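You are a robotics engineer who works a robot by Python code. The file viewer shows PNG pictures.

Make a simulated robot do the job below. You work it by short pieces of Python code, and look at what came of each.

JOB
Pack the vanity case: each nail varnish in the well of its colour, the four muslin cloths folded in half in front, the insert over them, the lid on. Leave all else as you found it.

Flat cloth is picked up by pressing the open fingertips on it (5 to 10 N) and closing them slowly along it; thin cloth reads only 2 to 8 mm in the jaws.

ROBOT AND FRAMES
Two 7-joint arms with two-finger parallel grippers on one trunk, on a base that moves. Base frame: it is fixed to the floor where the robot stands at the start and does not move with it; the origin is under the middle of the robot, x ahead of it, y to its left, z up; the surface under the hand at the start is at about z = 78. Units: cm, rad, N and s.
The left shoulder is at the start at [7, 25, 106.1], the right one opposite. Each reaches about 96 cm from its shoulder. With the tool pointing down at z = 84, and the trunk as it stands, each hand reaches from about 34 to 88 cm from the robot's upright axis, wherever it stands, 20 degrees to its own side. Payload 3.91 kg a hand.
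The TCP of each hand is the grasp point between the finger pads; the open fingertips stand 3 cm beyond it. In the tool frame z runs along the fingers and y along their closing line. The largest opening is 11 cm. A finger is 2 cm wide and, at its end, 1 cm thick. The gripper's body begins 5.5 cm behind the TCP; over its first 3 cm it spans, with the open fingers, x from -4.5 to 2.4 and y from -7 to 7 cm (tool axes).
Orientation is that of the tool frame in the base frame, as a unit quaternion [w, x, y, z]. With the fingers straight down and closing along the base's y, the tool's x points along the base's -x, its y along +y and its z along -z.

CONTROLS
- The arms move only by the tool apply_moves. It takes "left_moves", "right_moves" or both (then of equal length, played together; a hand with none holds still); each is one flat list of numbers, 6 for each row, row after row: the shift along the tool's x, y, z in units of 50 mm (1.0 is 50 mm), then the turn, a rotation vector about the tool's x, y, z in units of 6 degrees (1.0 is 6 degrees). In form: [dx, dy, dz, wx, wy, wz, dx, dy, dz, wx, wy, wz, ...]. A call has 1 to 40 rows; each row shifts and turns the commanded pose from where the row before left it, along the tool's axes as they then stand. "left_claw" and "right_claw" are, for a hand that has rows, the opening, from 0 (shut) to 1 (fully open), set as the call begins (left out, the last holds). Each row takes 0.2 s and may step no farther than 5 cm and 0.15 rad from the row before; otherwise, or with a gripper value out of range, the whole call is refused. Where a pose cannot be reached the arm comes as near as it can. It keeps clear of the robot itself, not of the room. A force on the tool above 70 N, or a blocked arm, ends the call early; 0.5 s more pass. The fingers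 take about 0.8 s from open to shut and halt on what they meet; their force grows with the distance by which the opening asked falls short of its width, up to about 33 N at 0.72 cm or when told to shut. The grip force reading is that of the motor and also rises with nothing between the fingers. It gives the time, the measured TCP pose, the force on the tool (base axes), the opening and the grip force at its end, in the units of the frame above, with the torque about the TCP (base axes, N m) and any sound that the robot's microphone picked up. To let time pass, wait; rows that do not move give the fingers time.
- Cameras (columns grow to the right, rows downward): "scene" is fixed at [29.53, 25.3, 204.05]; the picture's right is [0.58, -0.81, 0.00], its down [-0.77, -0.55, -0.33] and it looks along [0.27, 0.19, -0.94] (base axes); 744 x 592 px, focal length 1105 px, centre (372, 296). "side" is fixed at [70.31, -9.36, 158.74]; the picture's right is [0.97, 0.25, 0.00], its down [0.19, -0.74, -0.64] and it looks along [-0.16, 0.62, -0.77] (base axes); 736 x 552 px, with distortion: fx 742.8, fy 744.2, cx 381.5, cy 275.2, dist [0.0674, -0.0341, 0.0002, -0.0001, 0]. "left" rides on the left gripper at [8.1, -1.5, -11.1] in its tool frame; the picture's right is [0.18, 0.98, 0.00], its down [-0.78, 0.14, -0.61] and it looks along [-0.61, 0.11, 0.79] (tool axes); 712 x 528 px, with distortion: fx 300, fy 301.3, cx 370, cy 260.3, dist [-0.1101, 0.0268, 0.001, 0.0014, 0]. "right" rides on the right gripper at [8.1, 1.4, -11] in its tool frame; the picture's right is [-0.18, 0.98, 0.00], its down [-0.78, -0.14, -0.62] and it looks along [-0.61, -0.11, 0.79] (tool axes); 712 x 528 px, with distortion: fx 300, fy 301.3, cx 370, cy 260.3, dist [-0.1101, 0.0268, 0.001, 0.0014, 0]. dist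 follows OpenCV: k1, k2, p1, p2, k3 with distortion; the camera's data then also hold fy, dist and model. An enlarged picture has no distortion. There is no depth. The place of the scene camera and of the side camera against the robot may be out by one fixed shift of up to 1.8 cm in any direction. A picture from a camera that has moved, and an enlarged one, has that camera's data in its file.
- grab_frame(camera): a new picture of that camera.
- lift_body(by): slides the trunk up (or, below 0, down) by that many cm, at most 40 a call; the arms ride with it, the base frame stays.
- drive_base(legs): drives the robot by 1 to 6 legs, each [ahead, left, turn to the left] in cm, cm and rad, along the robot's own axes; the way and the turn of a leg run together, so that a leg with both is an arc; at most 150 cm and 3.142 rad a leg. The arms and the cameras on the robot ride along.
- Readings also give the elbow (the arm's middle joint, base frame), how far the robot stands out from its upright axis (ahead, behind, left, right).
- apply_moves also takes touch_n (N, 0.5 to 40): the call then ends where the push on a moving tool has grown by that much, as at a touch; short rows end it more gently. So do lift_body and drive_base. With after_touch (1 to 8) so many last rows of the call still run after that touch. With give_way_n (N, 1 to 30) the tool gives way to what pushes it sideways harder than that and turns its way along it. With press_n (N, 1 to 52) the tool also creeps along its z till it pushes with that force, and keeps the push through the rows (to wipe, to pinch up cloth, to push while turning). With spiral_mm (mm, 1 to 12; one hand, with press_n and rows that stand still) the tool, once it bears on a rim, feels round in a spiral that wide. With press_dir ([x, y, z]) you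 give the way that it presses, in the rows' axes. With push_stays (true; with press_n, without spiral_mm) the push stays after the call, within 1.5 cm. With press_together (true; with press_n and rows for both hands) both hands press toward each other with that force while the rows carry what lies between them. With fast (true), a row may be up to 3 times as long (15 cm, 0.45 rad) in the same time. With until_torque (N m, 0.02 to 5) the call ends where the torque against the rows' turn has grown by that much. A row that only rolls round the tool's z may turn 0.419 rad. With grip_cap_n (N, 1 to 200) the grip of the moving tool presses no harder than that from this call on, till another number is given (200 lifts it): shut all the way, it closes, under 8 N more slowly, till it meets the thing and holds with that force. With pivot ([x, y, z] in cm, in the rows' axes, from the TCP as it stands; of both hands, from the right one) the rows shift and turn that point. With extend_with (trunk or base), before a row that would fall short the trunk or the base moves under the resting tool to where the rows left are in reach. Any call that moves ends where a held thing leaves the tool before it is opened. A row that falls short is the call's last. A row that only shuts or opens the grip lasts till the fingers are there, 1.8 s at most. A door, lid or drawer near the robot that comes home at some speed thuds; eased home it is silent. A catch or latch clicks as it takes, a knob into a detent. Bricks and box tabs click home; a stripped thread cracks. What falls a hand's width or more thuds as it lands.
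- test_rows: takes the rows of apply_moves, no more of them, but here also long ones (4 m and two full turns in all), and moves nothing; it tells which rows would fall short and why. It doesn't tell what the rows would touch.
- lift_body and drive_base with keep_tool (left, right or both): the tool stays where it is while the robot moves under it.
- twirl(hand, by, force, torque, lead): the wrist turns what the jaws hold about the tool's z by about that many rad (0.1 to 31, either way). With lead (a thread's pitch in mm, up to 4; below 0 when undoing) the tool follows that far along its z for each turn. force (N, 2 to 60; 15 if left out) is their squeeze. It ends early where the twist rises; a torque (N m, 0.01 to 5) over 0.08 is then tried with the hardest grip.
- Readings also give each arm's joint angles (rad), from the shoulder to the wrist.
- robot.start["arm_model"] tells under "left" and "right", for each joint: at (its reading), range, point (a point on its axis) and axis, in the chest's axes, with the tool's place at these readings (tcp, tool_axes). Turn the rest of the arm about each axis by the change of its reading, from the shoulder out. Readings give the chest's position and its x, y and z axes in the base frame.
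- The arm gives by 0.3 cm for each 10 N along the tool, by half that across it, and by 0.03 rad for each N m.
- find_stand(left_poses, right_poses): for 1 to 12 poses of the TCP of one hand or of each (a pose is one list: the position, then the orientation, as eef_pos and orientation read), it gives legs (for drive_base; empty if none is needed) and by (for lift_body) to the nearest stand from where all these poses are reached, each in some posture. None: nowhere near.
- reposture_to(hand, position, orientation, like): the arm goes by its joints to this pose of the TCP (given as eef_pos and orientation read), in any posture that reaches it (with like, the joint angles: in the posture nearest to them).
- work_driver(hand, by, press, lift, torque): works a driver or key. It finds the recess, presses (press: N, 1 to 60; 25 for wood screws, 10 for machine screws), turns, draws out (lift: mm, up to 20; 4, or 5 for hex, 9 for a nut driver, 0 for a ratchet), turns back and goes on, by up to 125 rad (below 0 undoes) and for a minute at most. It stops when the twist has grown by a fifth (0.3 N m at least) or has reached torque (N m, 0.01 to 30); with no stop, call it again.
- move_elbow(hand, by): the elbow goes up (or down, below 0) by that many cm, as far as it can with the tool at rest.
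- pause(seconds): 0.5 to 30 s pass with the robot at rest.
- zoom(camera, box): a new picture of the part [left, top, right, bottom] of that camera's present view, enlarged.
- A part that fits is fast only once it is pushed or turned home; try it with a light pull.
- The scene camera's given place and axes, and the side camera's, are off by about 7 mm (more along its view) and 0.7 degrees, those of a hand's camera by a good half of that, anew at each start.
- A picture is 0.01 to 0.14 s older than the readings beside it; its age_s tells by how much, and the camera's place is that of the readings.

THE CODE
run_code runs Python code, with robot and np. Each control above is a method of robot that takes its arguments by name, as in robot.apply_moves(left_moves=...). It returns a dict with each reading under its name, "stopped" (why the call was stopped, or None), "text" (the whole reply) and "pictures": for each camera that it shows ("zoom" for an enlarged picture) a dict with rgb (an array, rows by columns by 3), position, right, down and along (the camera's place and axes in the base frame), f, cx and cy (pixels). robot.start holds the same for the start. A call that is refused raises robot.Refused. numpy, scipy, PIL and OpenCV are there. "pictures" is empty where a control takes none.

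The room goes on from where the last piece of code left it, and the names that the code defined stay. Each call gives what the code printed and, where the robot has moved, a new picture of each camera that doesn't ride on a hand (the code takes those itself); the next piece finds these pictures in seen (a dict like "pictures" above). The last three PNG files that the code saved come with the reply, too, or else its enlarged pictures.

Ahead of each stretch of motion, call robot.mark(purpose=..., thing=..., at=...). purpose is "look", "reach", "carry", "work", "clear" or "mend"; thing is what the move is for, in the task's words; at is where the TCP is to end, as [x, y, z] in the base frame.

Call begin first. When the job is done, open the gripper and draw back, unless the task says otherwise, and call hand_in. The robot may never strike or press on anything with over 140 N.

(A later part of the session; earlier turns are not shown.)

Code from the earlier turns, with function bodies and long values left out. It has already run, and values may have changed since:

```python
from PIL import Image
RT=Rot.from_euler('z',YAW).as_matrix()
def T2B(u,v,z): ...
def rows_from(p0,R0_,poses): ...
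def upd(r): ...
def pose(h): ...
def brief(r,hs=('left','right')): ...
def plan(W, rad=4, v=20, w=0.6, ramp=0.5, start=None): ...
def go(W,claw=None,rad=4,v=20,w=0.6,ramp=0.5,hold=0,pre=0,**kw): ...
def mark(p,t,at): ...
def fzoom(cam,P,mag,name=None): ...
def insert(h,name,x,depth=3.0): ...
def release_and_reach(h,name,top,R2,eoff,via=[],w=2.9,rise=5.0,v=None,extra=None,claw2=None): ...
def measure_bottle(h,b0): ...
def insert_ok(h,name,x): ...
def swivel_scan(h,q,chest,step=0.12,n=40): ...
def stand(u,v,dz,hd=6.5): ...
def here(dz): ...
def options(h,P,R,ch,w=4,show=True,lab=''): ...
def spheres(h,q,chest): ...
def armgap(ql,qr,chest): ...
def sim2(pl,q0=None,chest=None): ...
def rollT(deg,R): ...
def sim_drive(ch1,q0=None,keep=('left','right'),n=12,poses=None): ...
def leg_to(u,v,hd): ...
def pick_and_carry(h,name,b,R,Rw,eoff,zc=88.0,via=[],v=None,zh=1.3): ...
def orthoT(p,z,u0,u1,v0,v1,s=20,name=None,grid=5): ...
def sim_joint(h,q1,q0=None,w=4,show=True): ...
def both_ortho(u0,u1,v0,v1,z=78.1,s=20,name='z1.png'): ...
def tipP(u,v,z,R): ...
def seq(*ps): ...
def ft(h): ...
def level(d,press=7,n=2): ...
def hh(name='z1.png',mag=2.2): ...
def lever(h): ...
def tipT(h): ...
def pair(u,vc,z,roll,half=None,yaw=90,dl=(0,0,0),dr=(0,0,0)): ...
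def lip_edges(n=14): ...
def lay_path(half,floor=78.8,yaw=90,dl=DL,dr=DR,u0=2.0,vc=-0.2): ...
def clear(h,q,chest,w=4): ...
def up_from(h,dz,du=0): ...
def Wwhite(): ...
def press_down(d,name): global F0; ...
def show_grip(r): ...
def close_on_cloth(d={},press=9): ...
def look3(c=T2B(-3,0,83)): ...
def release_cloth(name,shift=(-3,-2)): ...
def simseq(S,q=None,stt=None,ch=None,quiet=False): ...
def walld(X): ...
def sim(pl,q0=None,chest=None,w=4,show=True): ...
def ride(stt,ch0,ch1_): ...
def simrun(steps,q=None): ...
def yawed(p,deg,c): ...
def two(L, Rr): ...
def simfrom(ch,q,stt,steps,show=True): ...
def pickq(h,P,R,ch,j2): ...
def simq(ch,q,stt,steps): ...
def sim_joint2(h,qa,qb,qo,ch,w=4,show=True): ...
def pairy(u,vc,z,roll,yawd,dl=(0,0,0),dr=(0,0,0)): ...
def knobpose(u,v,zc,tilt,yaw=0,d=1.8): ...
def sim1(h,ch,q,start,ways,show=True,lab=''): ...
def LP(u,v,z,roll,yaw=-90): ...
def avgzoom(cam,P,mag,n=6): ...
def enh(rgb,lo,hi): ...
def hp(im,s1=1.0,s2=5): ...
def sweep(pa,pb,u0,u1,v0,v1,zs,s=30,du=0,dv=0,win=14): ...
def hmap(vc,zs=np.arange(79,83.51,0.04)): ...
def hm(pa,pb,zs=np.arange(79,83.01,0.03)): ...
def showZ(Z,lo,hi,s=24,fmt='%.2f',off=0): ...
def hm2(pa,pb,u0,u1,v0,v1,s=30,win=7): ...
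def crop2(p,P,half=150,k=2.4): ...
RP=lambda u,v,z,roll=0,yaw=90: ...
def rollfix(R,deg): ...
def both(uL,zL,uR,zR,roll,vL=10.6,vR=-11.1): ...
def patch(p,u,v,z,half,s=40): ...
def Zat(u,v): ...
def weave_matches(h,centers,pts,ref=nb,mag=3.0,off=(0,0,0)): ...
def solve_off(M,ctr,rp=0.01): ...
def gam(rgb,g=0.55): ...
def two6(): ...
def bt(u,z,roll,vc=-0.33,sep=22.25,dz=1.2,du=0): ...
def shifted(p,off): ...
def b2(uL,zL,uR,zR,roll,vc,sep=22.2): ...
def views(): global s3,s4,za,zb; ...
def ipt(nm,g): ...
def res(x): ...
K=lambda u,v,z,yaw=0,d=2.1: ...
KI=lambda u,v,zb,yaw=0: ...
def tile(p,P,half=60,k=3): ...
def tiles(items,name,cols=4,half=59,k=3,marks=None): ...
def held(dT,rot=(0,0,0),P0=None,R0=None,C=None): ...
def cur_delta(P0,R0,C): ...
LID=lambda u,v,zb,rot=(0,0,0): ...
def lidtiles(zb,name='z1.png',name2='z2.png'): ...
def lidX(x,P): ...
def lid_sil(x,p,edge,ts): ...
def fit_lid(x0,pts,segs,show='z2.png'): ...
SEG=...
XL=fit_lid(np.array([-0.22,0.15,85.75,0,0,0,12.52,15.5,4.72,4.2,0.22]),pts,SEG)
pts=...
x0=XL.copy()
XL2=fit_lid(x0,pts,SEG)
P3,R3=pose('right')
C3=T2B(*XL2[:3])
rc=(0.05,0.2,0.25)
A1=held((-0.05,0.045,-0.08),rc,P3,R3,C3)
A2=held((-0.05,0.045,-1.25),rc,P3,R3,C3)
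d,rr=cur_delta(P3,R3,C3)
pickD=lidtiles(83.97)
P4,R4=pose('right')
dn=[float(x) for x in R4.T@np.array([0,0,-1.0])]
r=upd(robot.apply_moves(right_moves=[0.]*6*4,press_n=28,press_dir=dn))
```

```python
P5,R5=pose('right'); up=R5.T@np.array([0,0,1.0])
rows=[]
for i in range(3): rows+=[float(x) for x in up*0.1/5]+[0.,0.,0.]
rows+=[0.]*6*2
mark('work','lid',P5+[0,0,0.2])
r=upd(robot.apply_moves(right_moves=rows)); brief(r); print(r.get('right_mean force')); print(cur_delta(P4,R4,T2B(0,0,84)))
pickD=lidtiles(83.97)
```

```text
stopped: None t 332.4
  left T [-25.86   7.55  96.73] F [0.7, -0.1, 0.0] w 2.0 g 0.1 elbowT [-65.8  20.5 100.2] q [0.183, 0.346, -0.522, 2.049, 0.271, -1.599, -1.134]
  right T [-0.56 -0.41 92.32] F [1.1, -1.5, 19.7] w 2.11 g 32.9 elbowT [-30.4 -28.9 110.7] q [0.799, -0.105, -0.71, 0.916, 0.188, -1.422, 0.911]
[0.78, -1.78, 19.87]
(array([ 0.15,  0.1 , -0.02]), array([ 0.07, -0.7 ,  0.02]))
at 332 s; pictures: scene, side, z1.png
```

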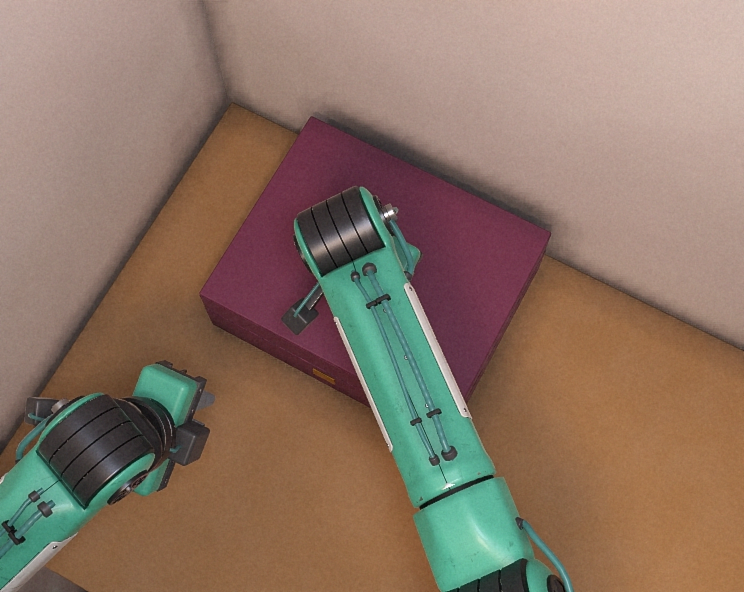

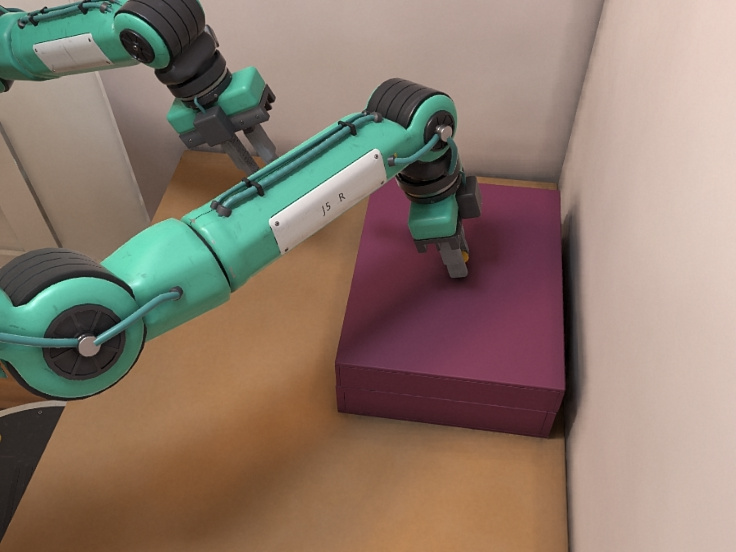

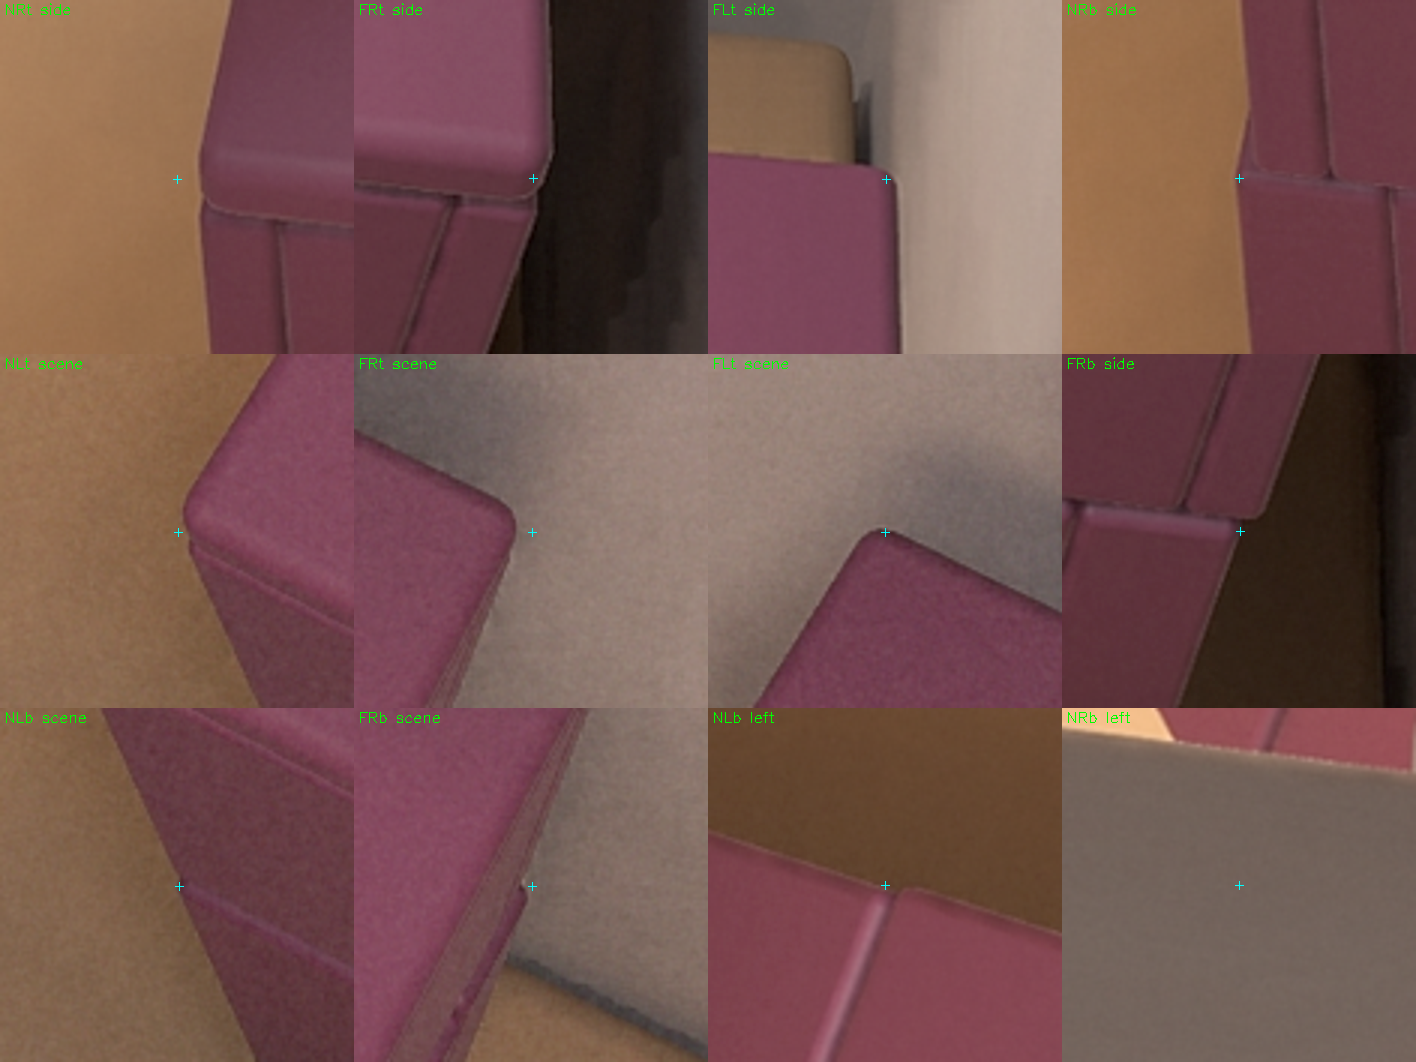

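```python
P5,R5=pose('right'); step=R5.T@(RT@np.array([-0.07,-0.1,1.22]))
rows=[]
for f_ in (0.3,0.3,0.22,0.18): rows+=[float(x) for x in step*f_/5]+[0.,0.,0.]
rows+=[0.]*6*2
r=upd(robot.apply_moves(right_moves=rows)); brief(r); print(r.get('right_mean force')); print(cur_delta(P4,R4,T2B(0,0,84)))
pickD=lidtiles(83.97)
```

```text
stopped: None t 333.7
  left T [-25.78   7.6   96.71] F [0.7, -0.3, 0.1] w 2.0 g 0.0 elbowT [-65.9  20.5 100.2] q [0.183, 0.347, -0.522, 2.056, 0.269, -1.602, -1.133]
  right T [-0.68 -0.6  92.33] F [-0.1, 0.1, -2.7] w 2.11 g 32.9 elbowT [-30.4 -29.2 110.4] q [0.792, -0.099, -0.707, 0.937, 0.194, -1.443, 0.909]
[-0.3, 0.25, -2.34]
(array([-0.07, -0.1 , -0.02]), array([0., 0., 0.]))
at 334 s; pictures: scene, side, z1.png
```

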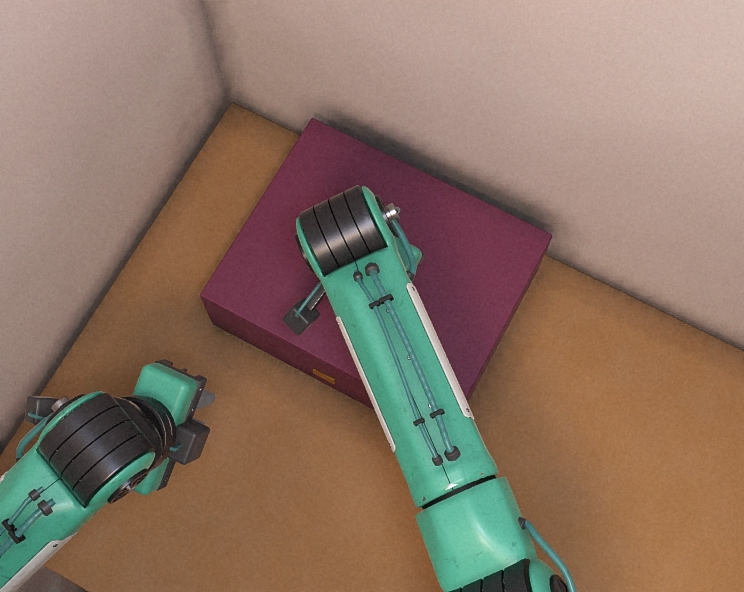

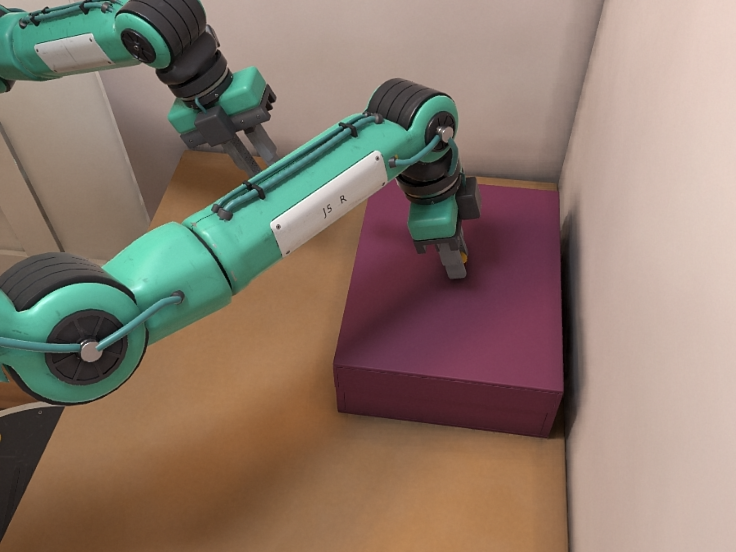

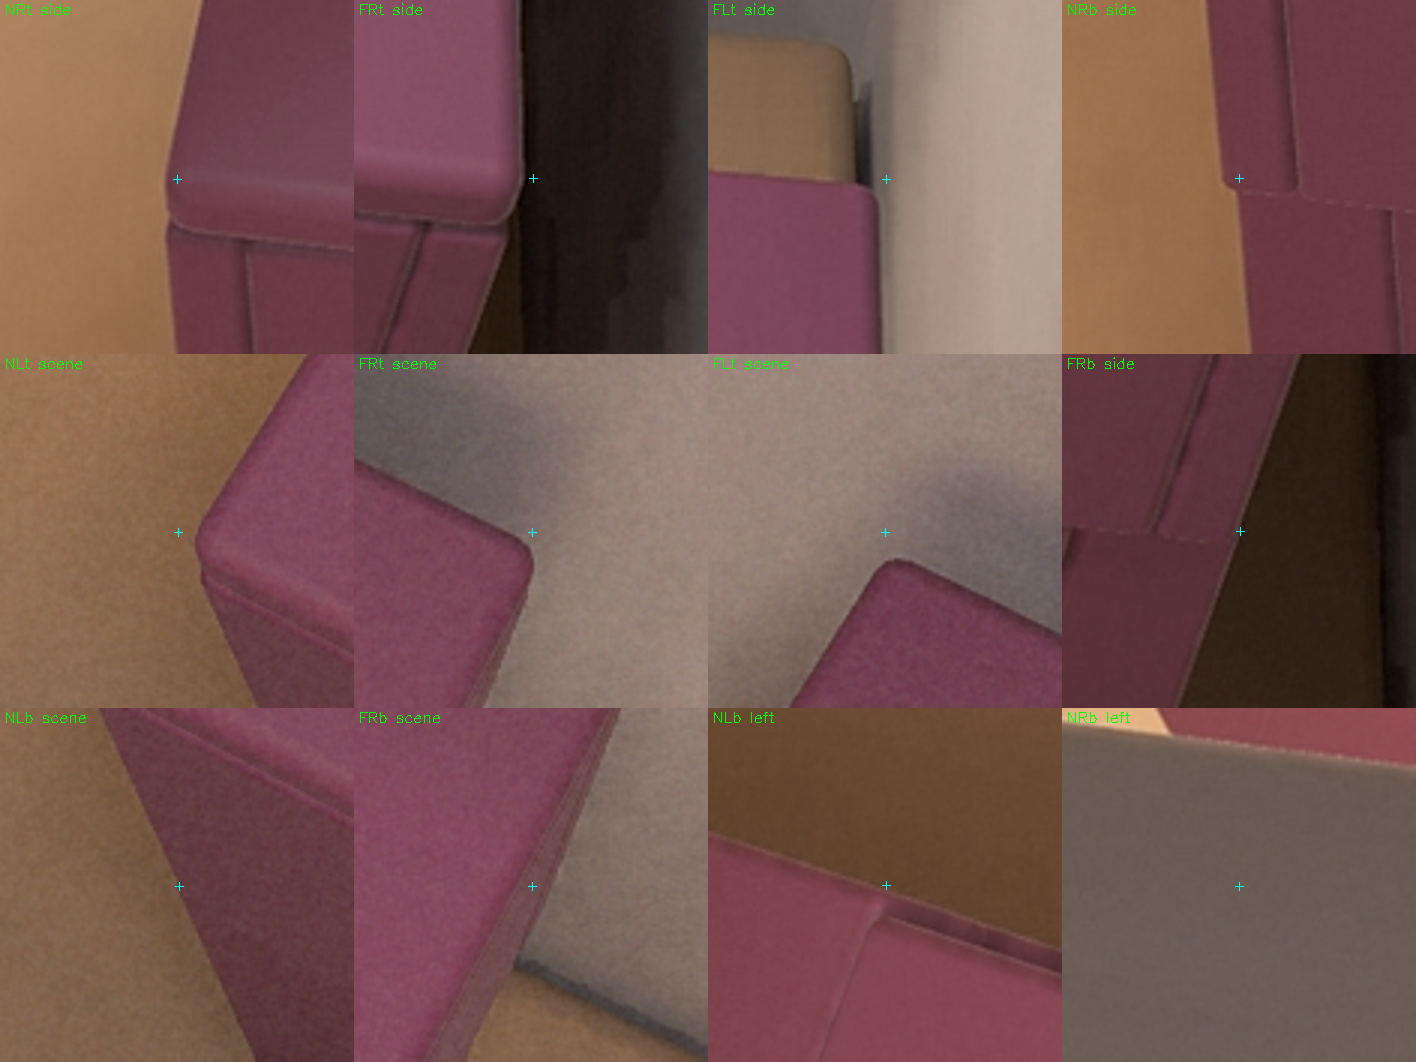

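```python
P5,R5=pose('right'); step=R5.T@(RT@np.array([0.0,0.06,-0.15])); dn=[float(x) for x in R5.T@np.array([0,0,-1.0])]
rows=[float(x) for x in step/5]+[0.,0.,0.]+[0.]*6*6
mark('work','lid',P5)
r=upd(robot.apply_moves(right_moves=rows,press_n=44,press_dir=dn)); brief(r); print(r.get('right_mean force')); print(cur_delta(P4,R4,T2B(0,0,84)))
print([l for l in r['text'].split('\n') if not l.startswith(('left_','right_','chest','trunk','robot x','stands'))])
pickD=lidtiles(83.97)
```

```text
stopped: None t 335.3
  left T [-25.98   7.46  96.79] F [0.8, -0.3, 0.2] w 2.0 g 0.0 elbowT [-65.7  20.4 100.2] q [0.185, 0.346, -0.522, 2.044, 0.272, -1.597, -1.136]
  right T [-0.62 -0.43 91.92] F [-1.0, -6.6, 40.1] w 2.11 g 33.4 elbowT [-30.4 -28.6 110.8] q [0.801, -0.115, -0.709, 0.887, 0.178, -1.401, 0.909]
[-0.87, -5.13, 30.34]
(array([ 0.14,  0.08, -0.42]), array([ 0.05, -1.04,  0.01]))
['t: 335.3', "right joints allow a turn about the tool's z of: [1.745, -4.189]", 'stops so far: 1']
at 335 s; pictures: scene, side, z1.png
```

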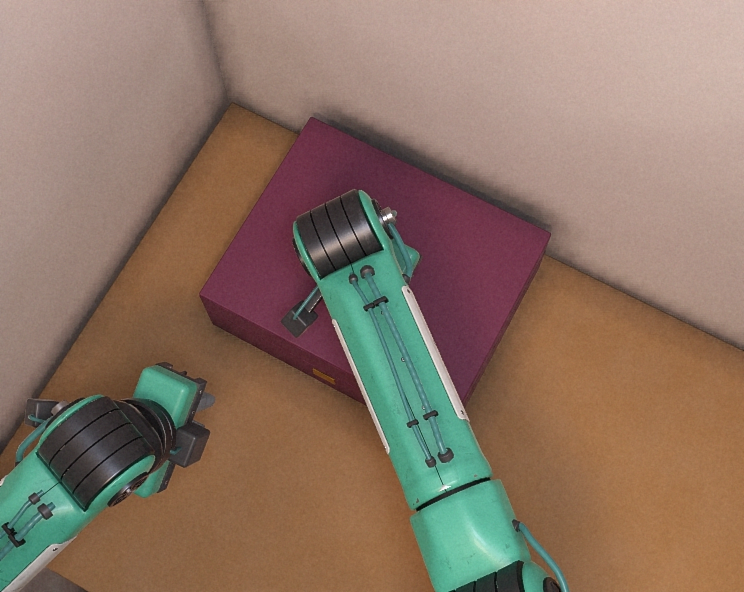

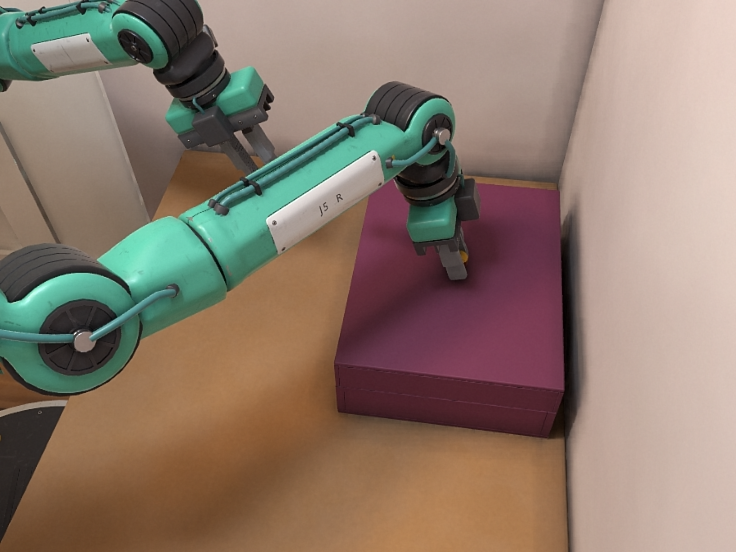

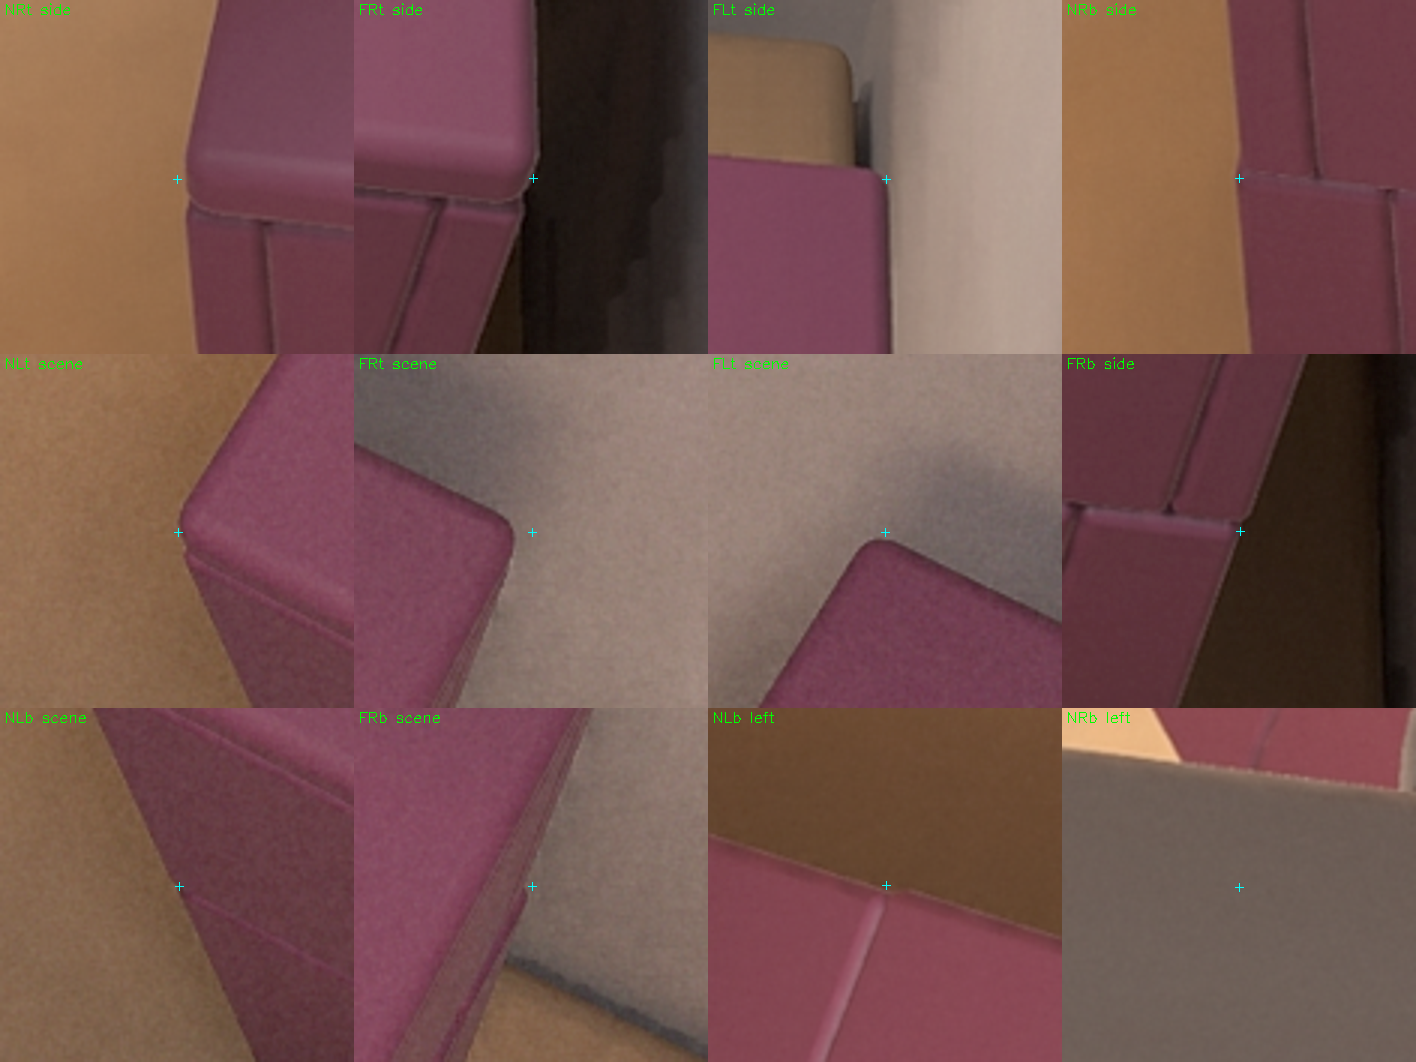

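```python
P5,R5=pose('right'); step=R5.T@np.array([0,0,1.85])
rows=[]
for f_ in (0.35,0.4,0.25): rows+=[float(x) for x in step*f_/5]+[0.,0.,0.]
mark('clear','lid',P5+[0,0,6])
r=upd(robot.apply_moves(right_moves=rows)); brief(r); print(cur_delta(P4,R4,T2B(0,0,84)))
W={'right':[up_from('right',6),knobpose(-22,-20,100,25,0)]}
pl=plan(W,rad=3,v=[9,20]); sim(pl); sim2(pl)
```

```text
stopped: None t 336.3
  left T [-25.79   7.61  96.72] F [0.6, -0.2, 0.1] w 2.0 g 0.0 elbowT [-65.9  20.5 100.2] q [0.183, 0.346, -0.522, 2.054, 0.271, -1.602, -1.133]
  right T [-0.55 -0.36 91.9 ] F [1.3, 0.8, 5.1] w 2.11 g 33.3 elbowT [-30.4 -28.7 110.6] q [0.796, -0.11, -0.702, 0.909, 0.18, -1.422, 0.908]
(array([ 0.11,  0.13, -0.45]), array([-0.02, -0.34, -0.  ]))
r e0.000 arm 15.9 wrist 15.0 hand 12.0 low 94.3 elb [-42. -51. 101.] J2min -0.12 J3 0.73 J4 0.89..2.19 J6 1.94 J7 1.05
arm gap min 7.6 end 15.1
at 336 s; pictures: scene, side
```

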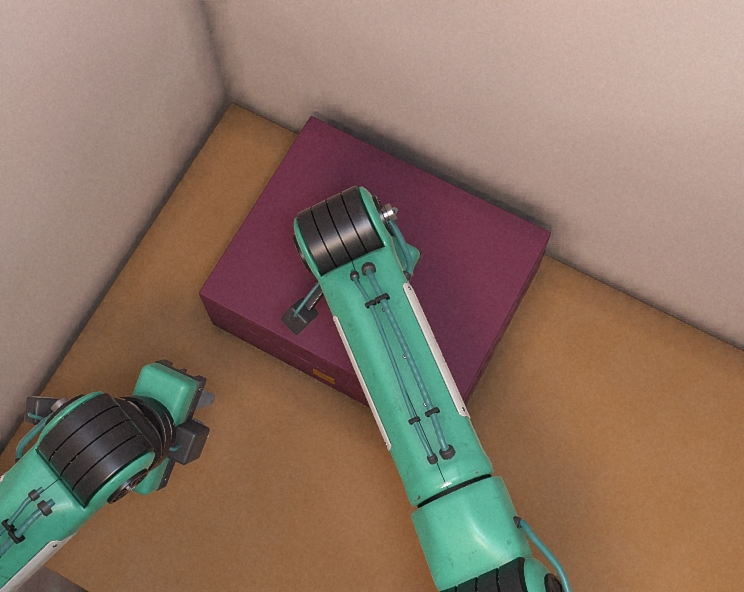

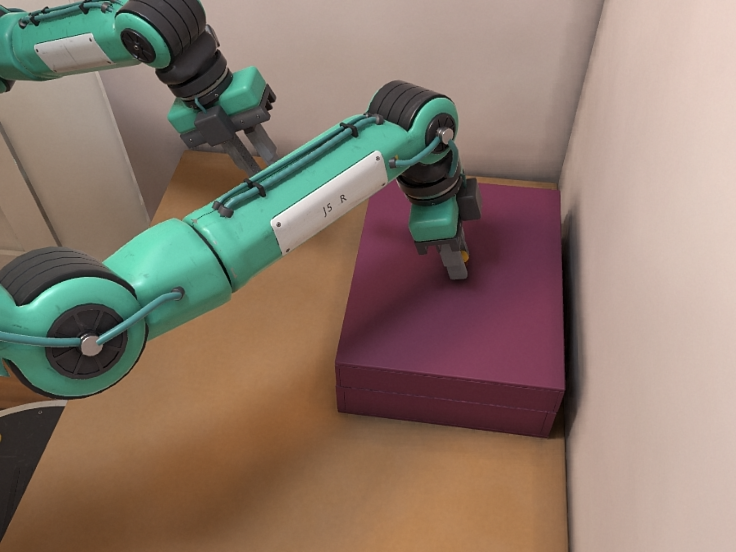

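```python
W={'right':[up_from('right',6.3),knobpose(-18,-24,98,28,0)]}
pl=plan(W,rad=3,v=[9,20]); sim(pl); sim2(pl)
P5,R5=pose('right')
rows=[float(x) for x in R5.T@np.array([0,0,0.3])/5]+[0.,0.,0.]+[0.]*6+rows_from(P5,R5,pl['right'])
mark('clear','lid',W['right'][-1][0])
r=upd(robot.apply_moves(right_moves=rows,right_claw=0.65,left_moves=[0.]*len(rows),left_claw=0.65)); brief(r)
pickD=lidtiles(83.97)
s3=fzoom('side',T2B(0,0,85),2.1,'z2.png'); s4=fzoom('scene',T2B(0,0,86),1.9,'z3.png')
```

```text
r e0.000 arm 15.9 wrist 15.0 hand 12.0 low 95.2 elb [-42. -55. 102.] J2min -0.12 J3 0.70 J4 0.89..2.15 J6 1.79 J7 1.01
arm gap min 8.4 end 19.4
stopped: None t 340.3
  left T [-25.73   7.53  96.71] F [0.7, -0.3, 0.1] w 7.16 g 0.1 elbowT [-65.8  20.5 100.2] q [0.185, 0.346, -0.522, 2.049, 0.272, -1.599, -1.134]
  right T [-18.8  -24.32  99.5 ] F [-0.5, 0.3, -0.8] w 7.16 g 0.0 elbowT [-42.7 -55.2 102.3] q [0.244, 0.456, -0.649, 2.154, 0.124, -1.775, 1.005]
at 340 s; pictures: scene, side, z1.png, z2.png, z3.png
```

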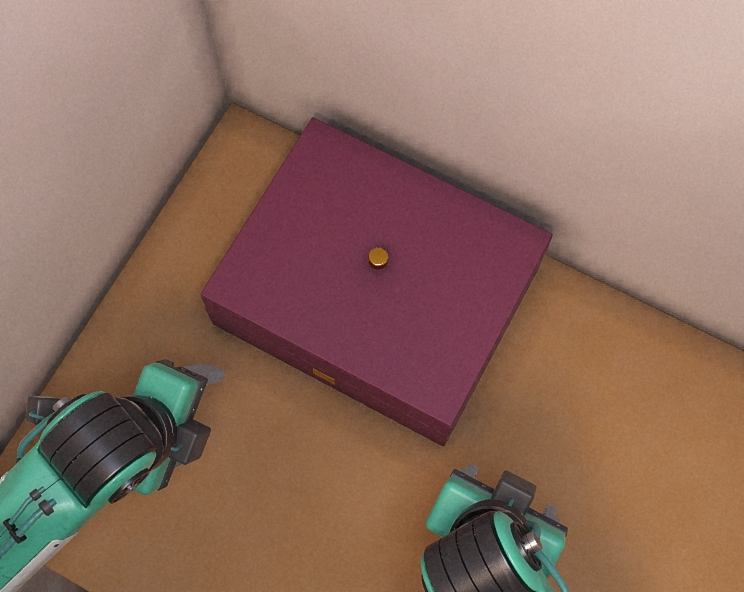

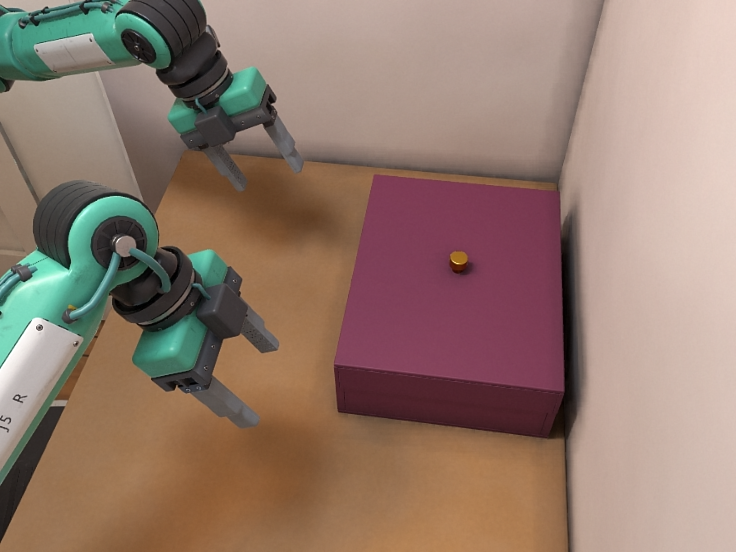

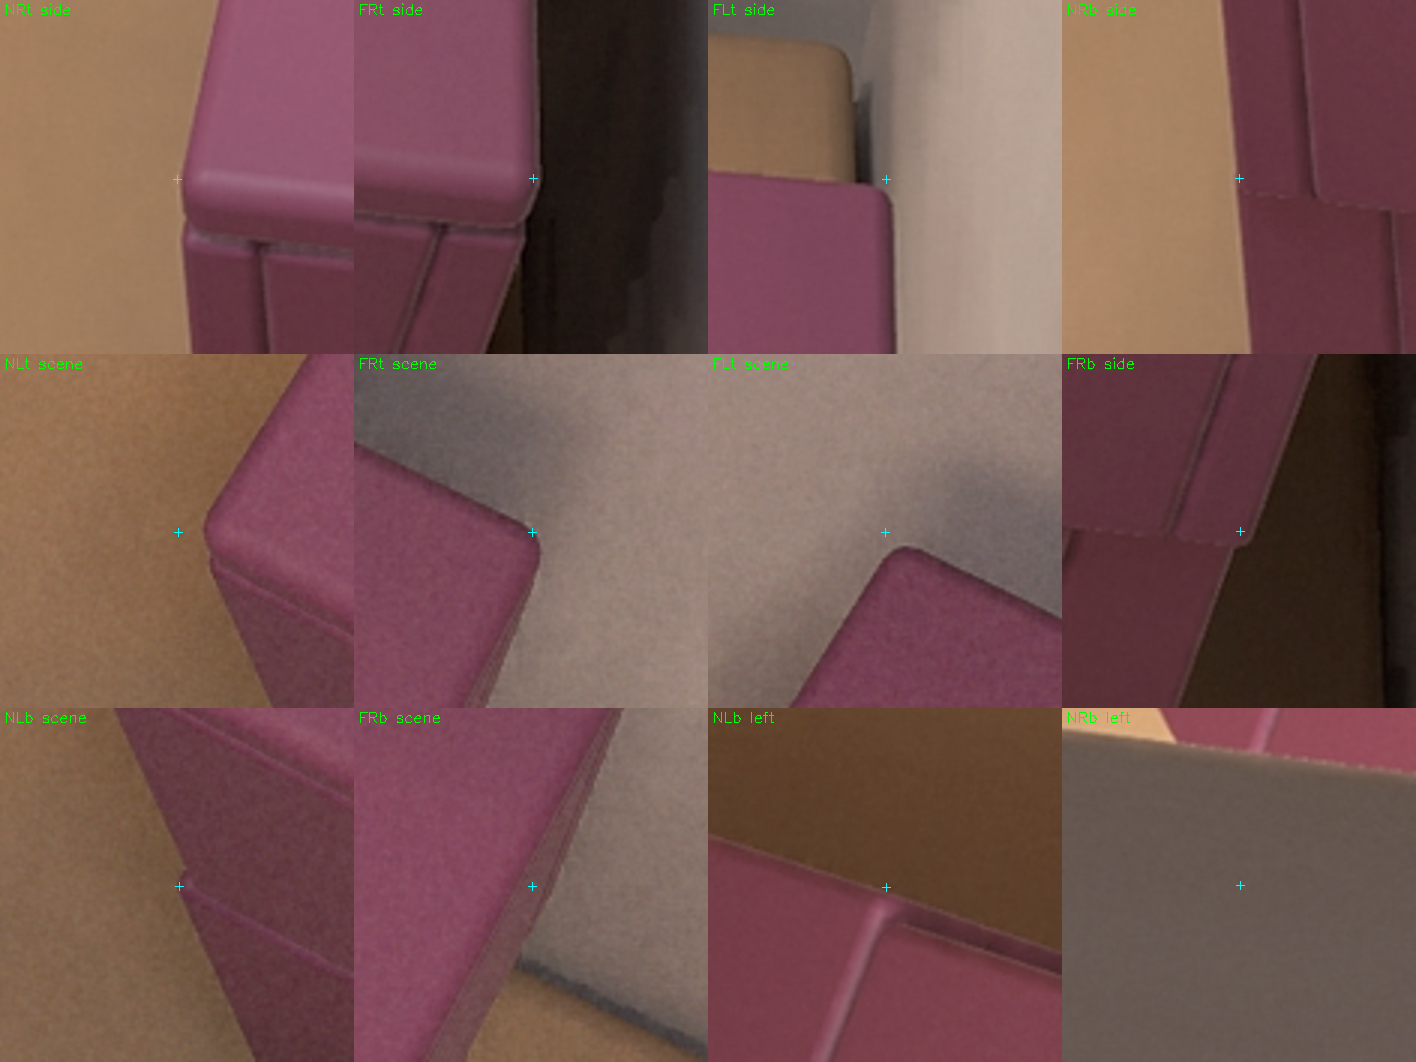

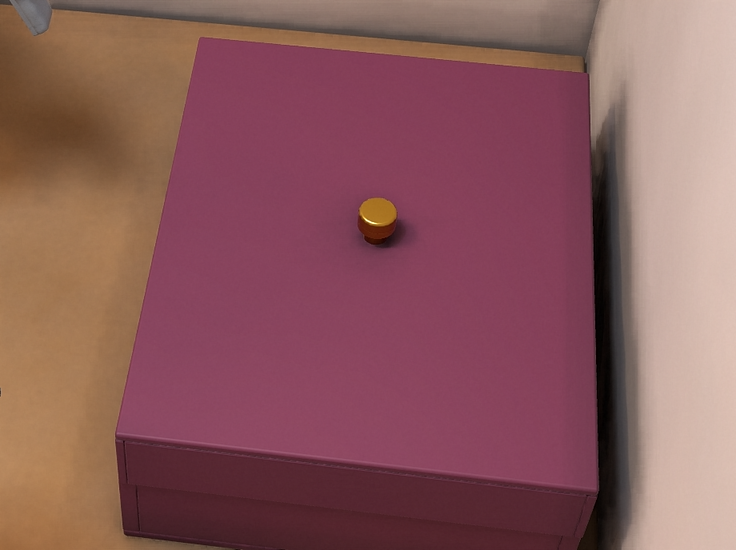

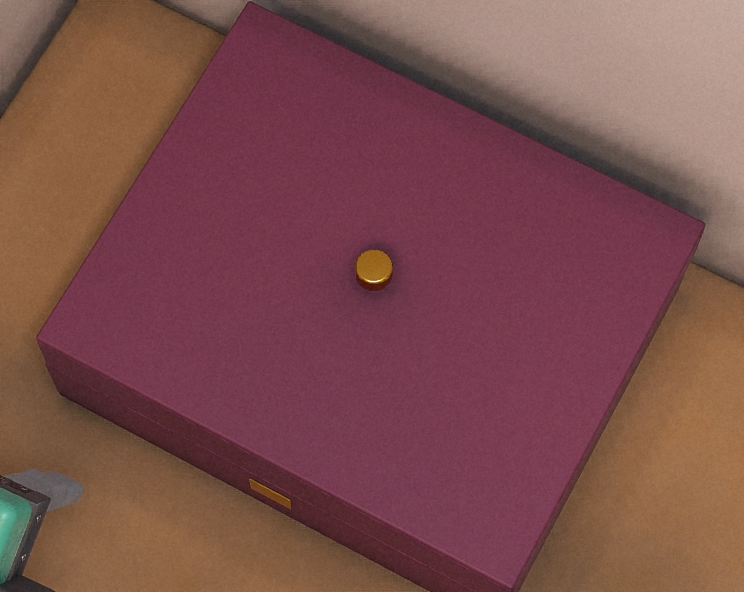

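Request:
hand_in()

```text
Handed in.
```

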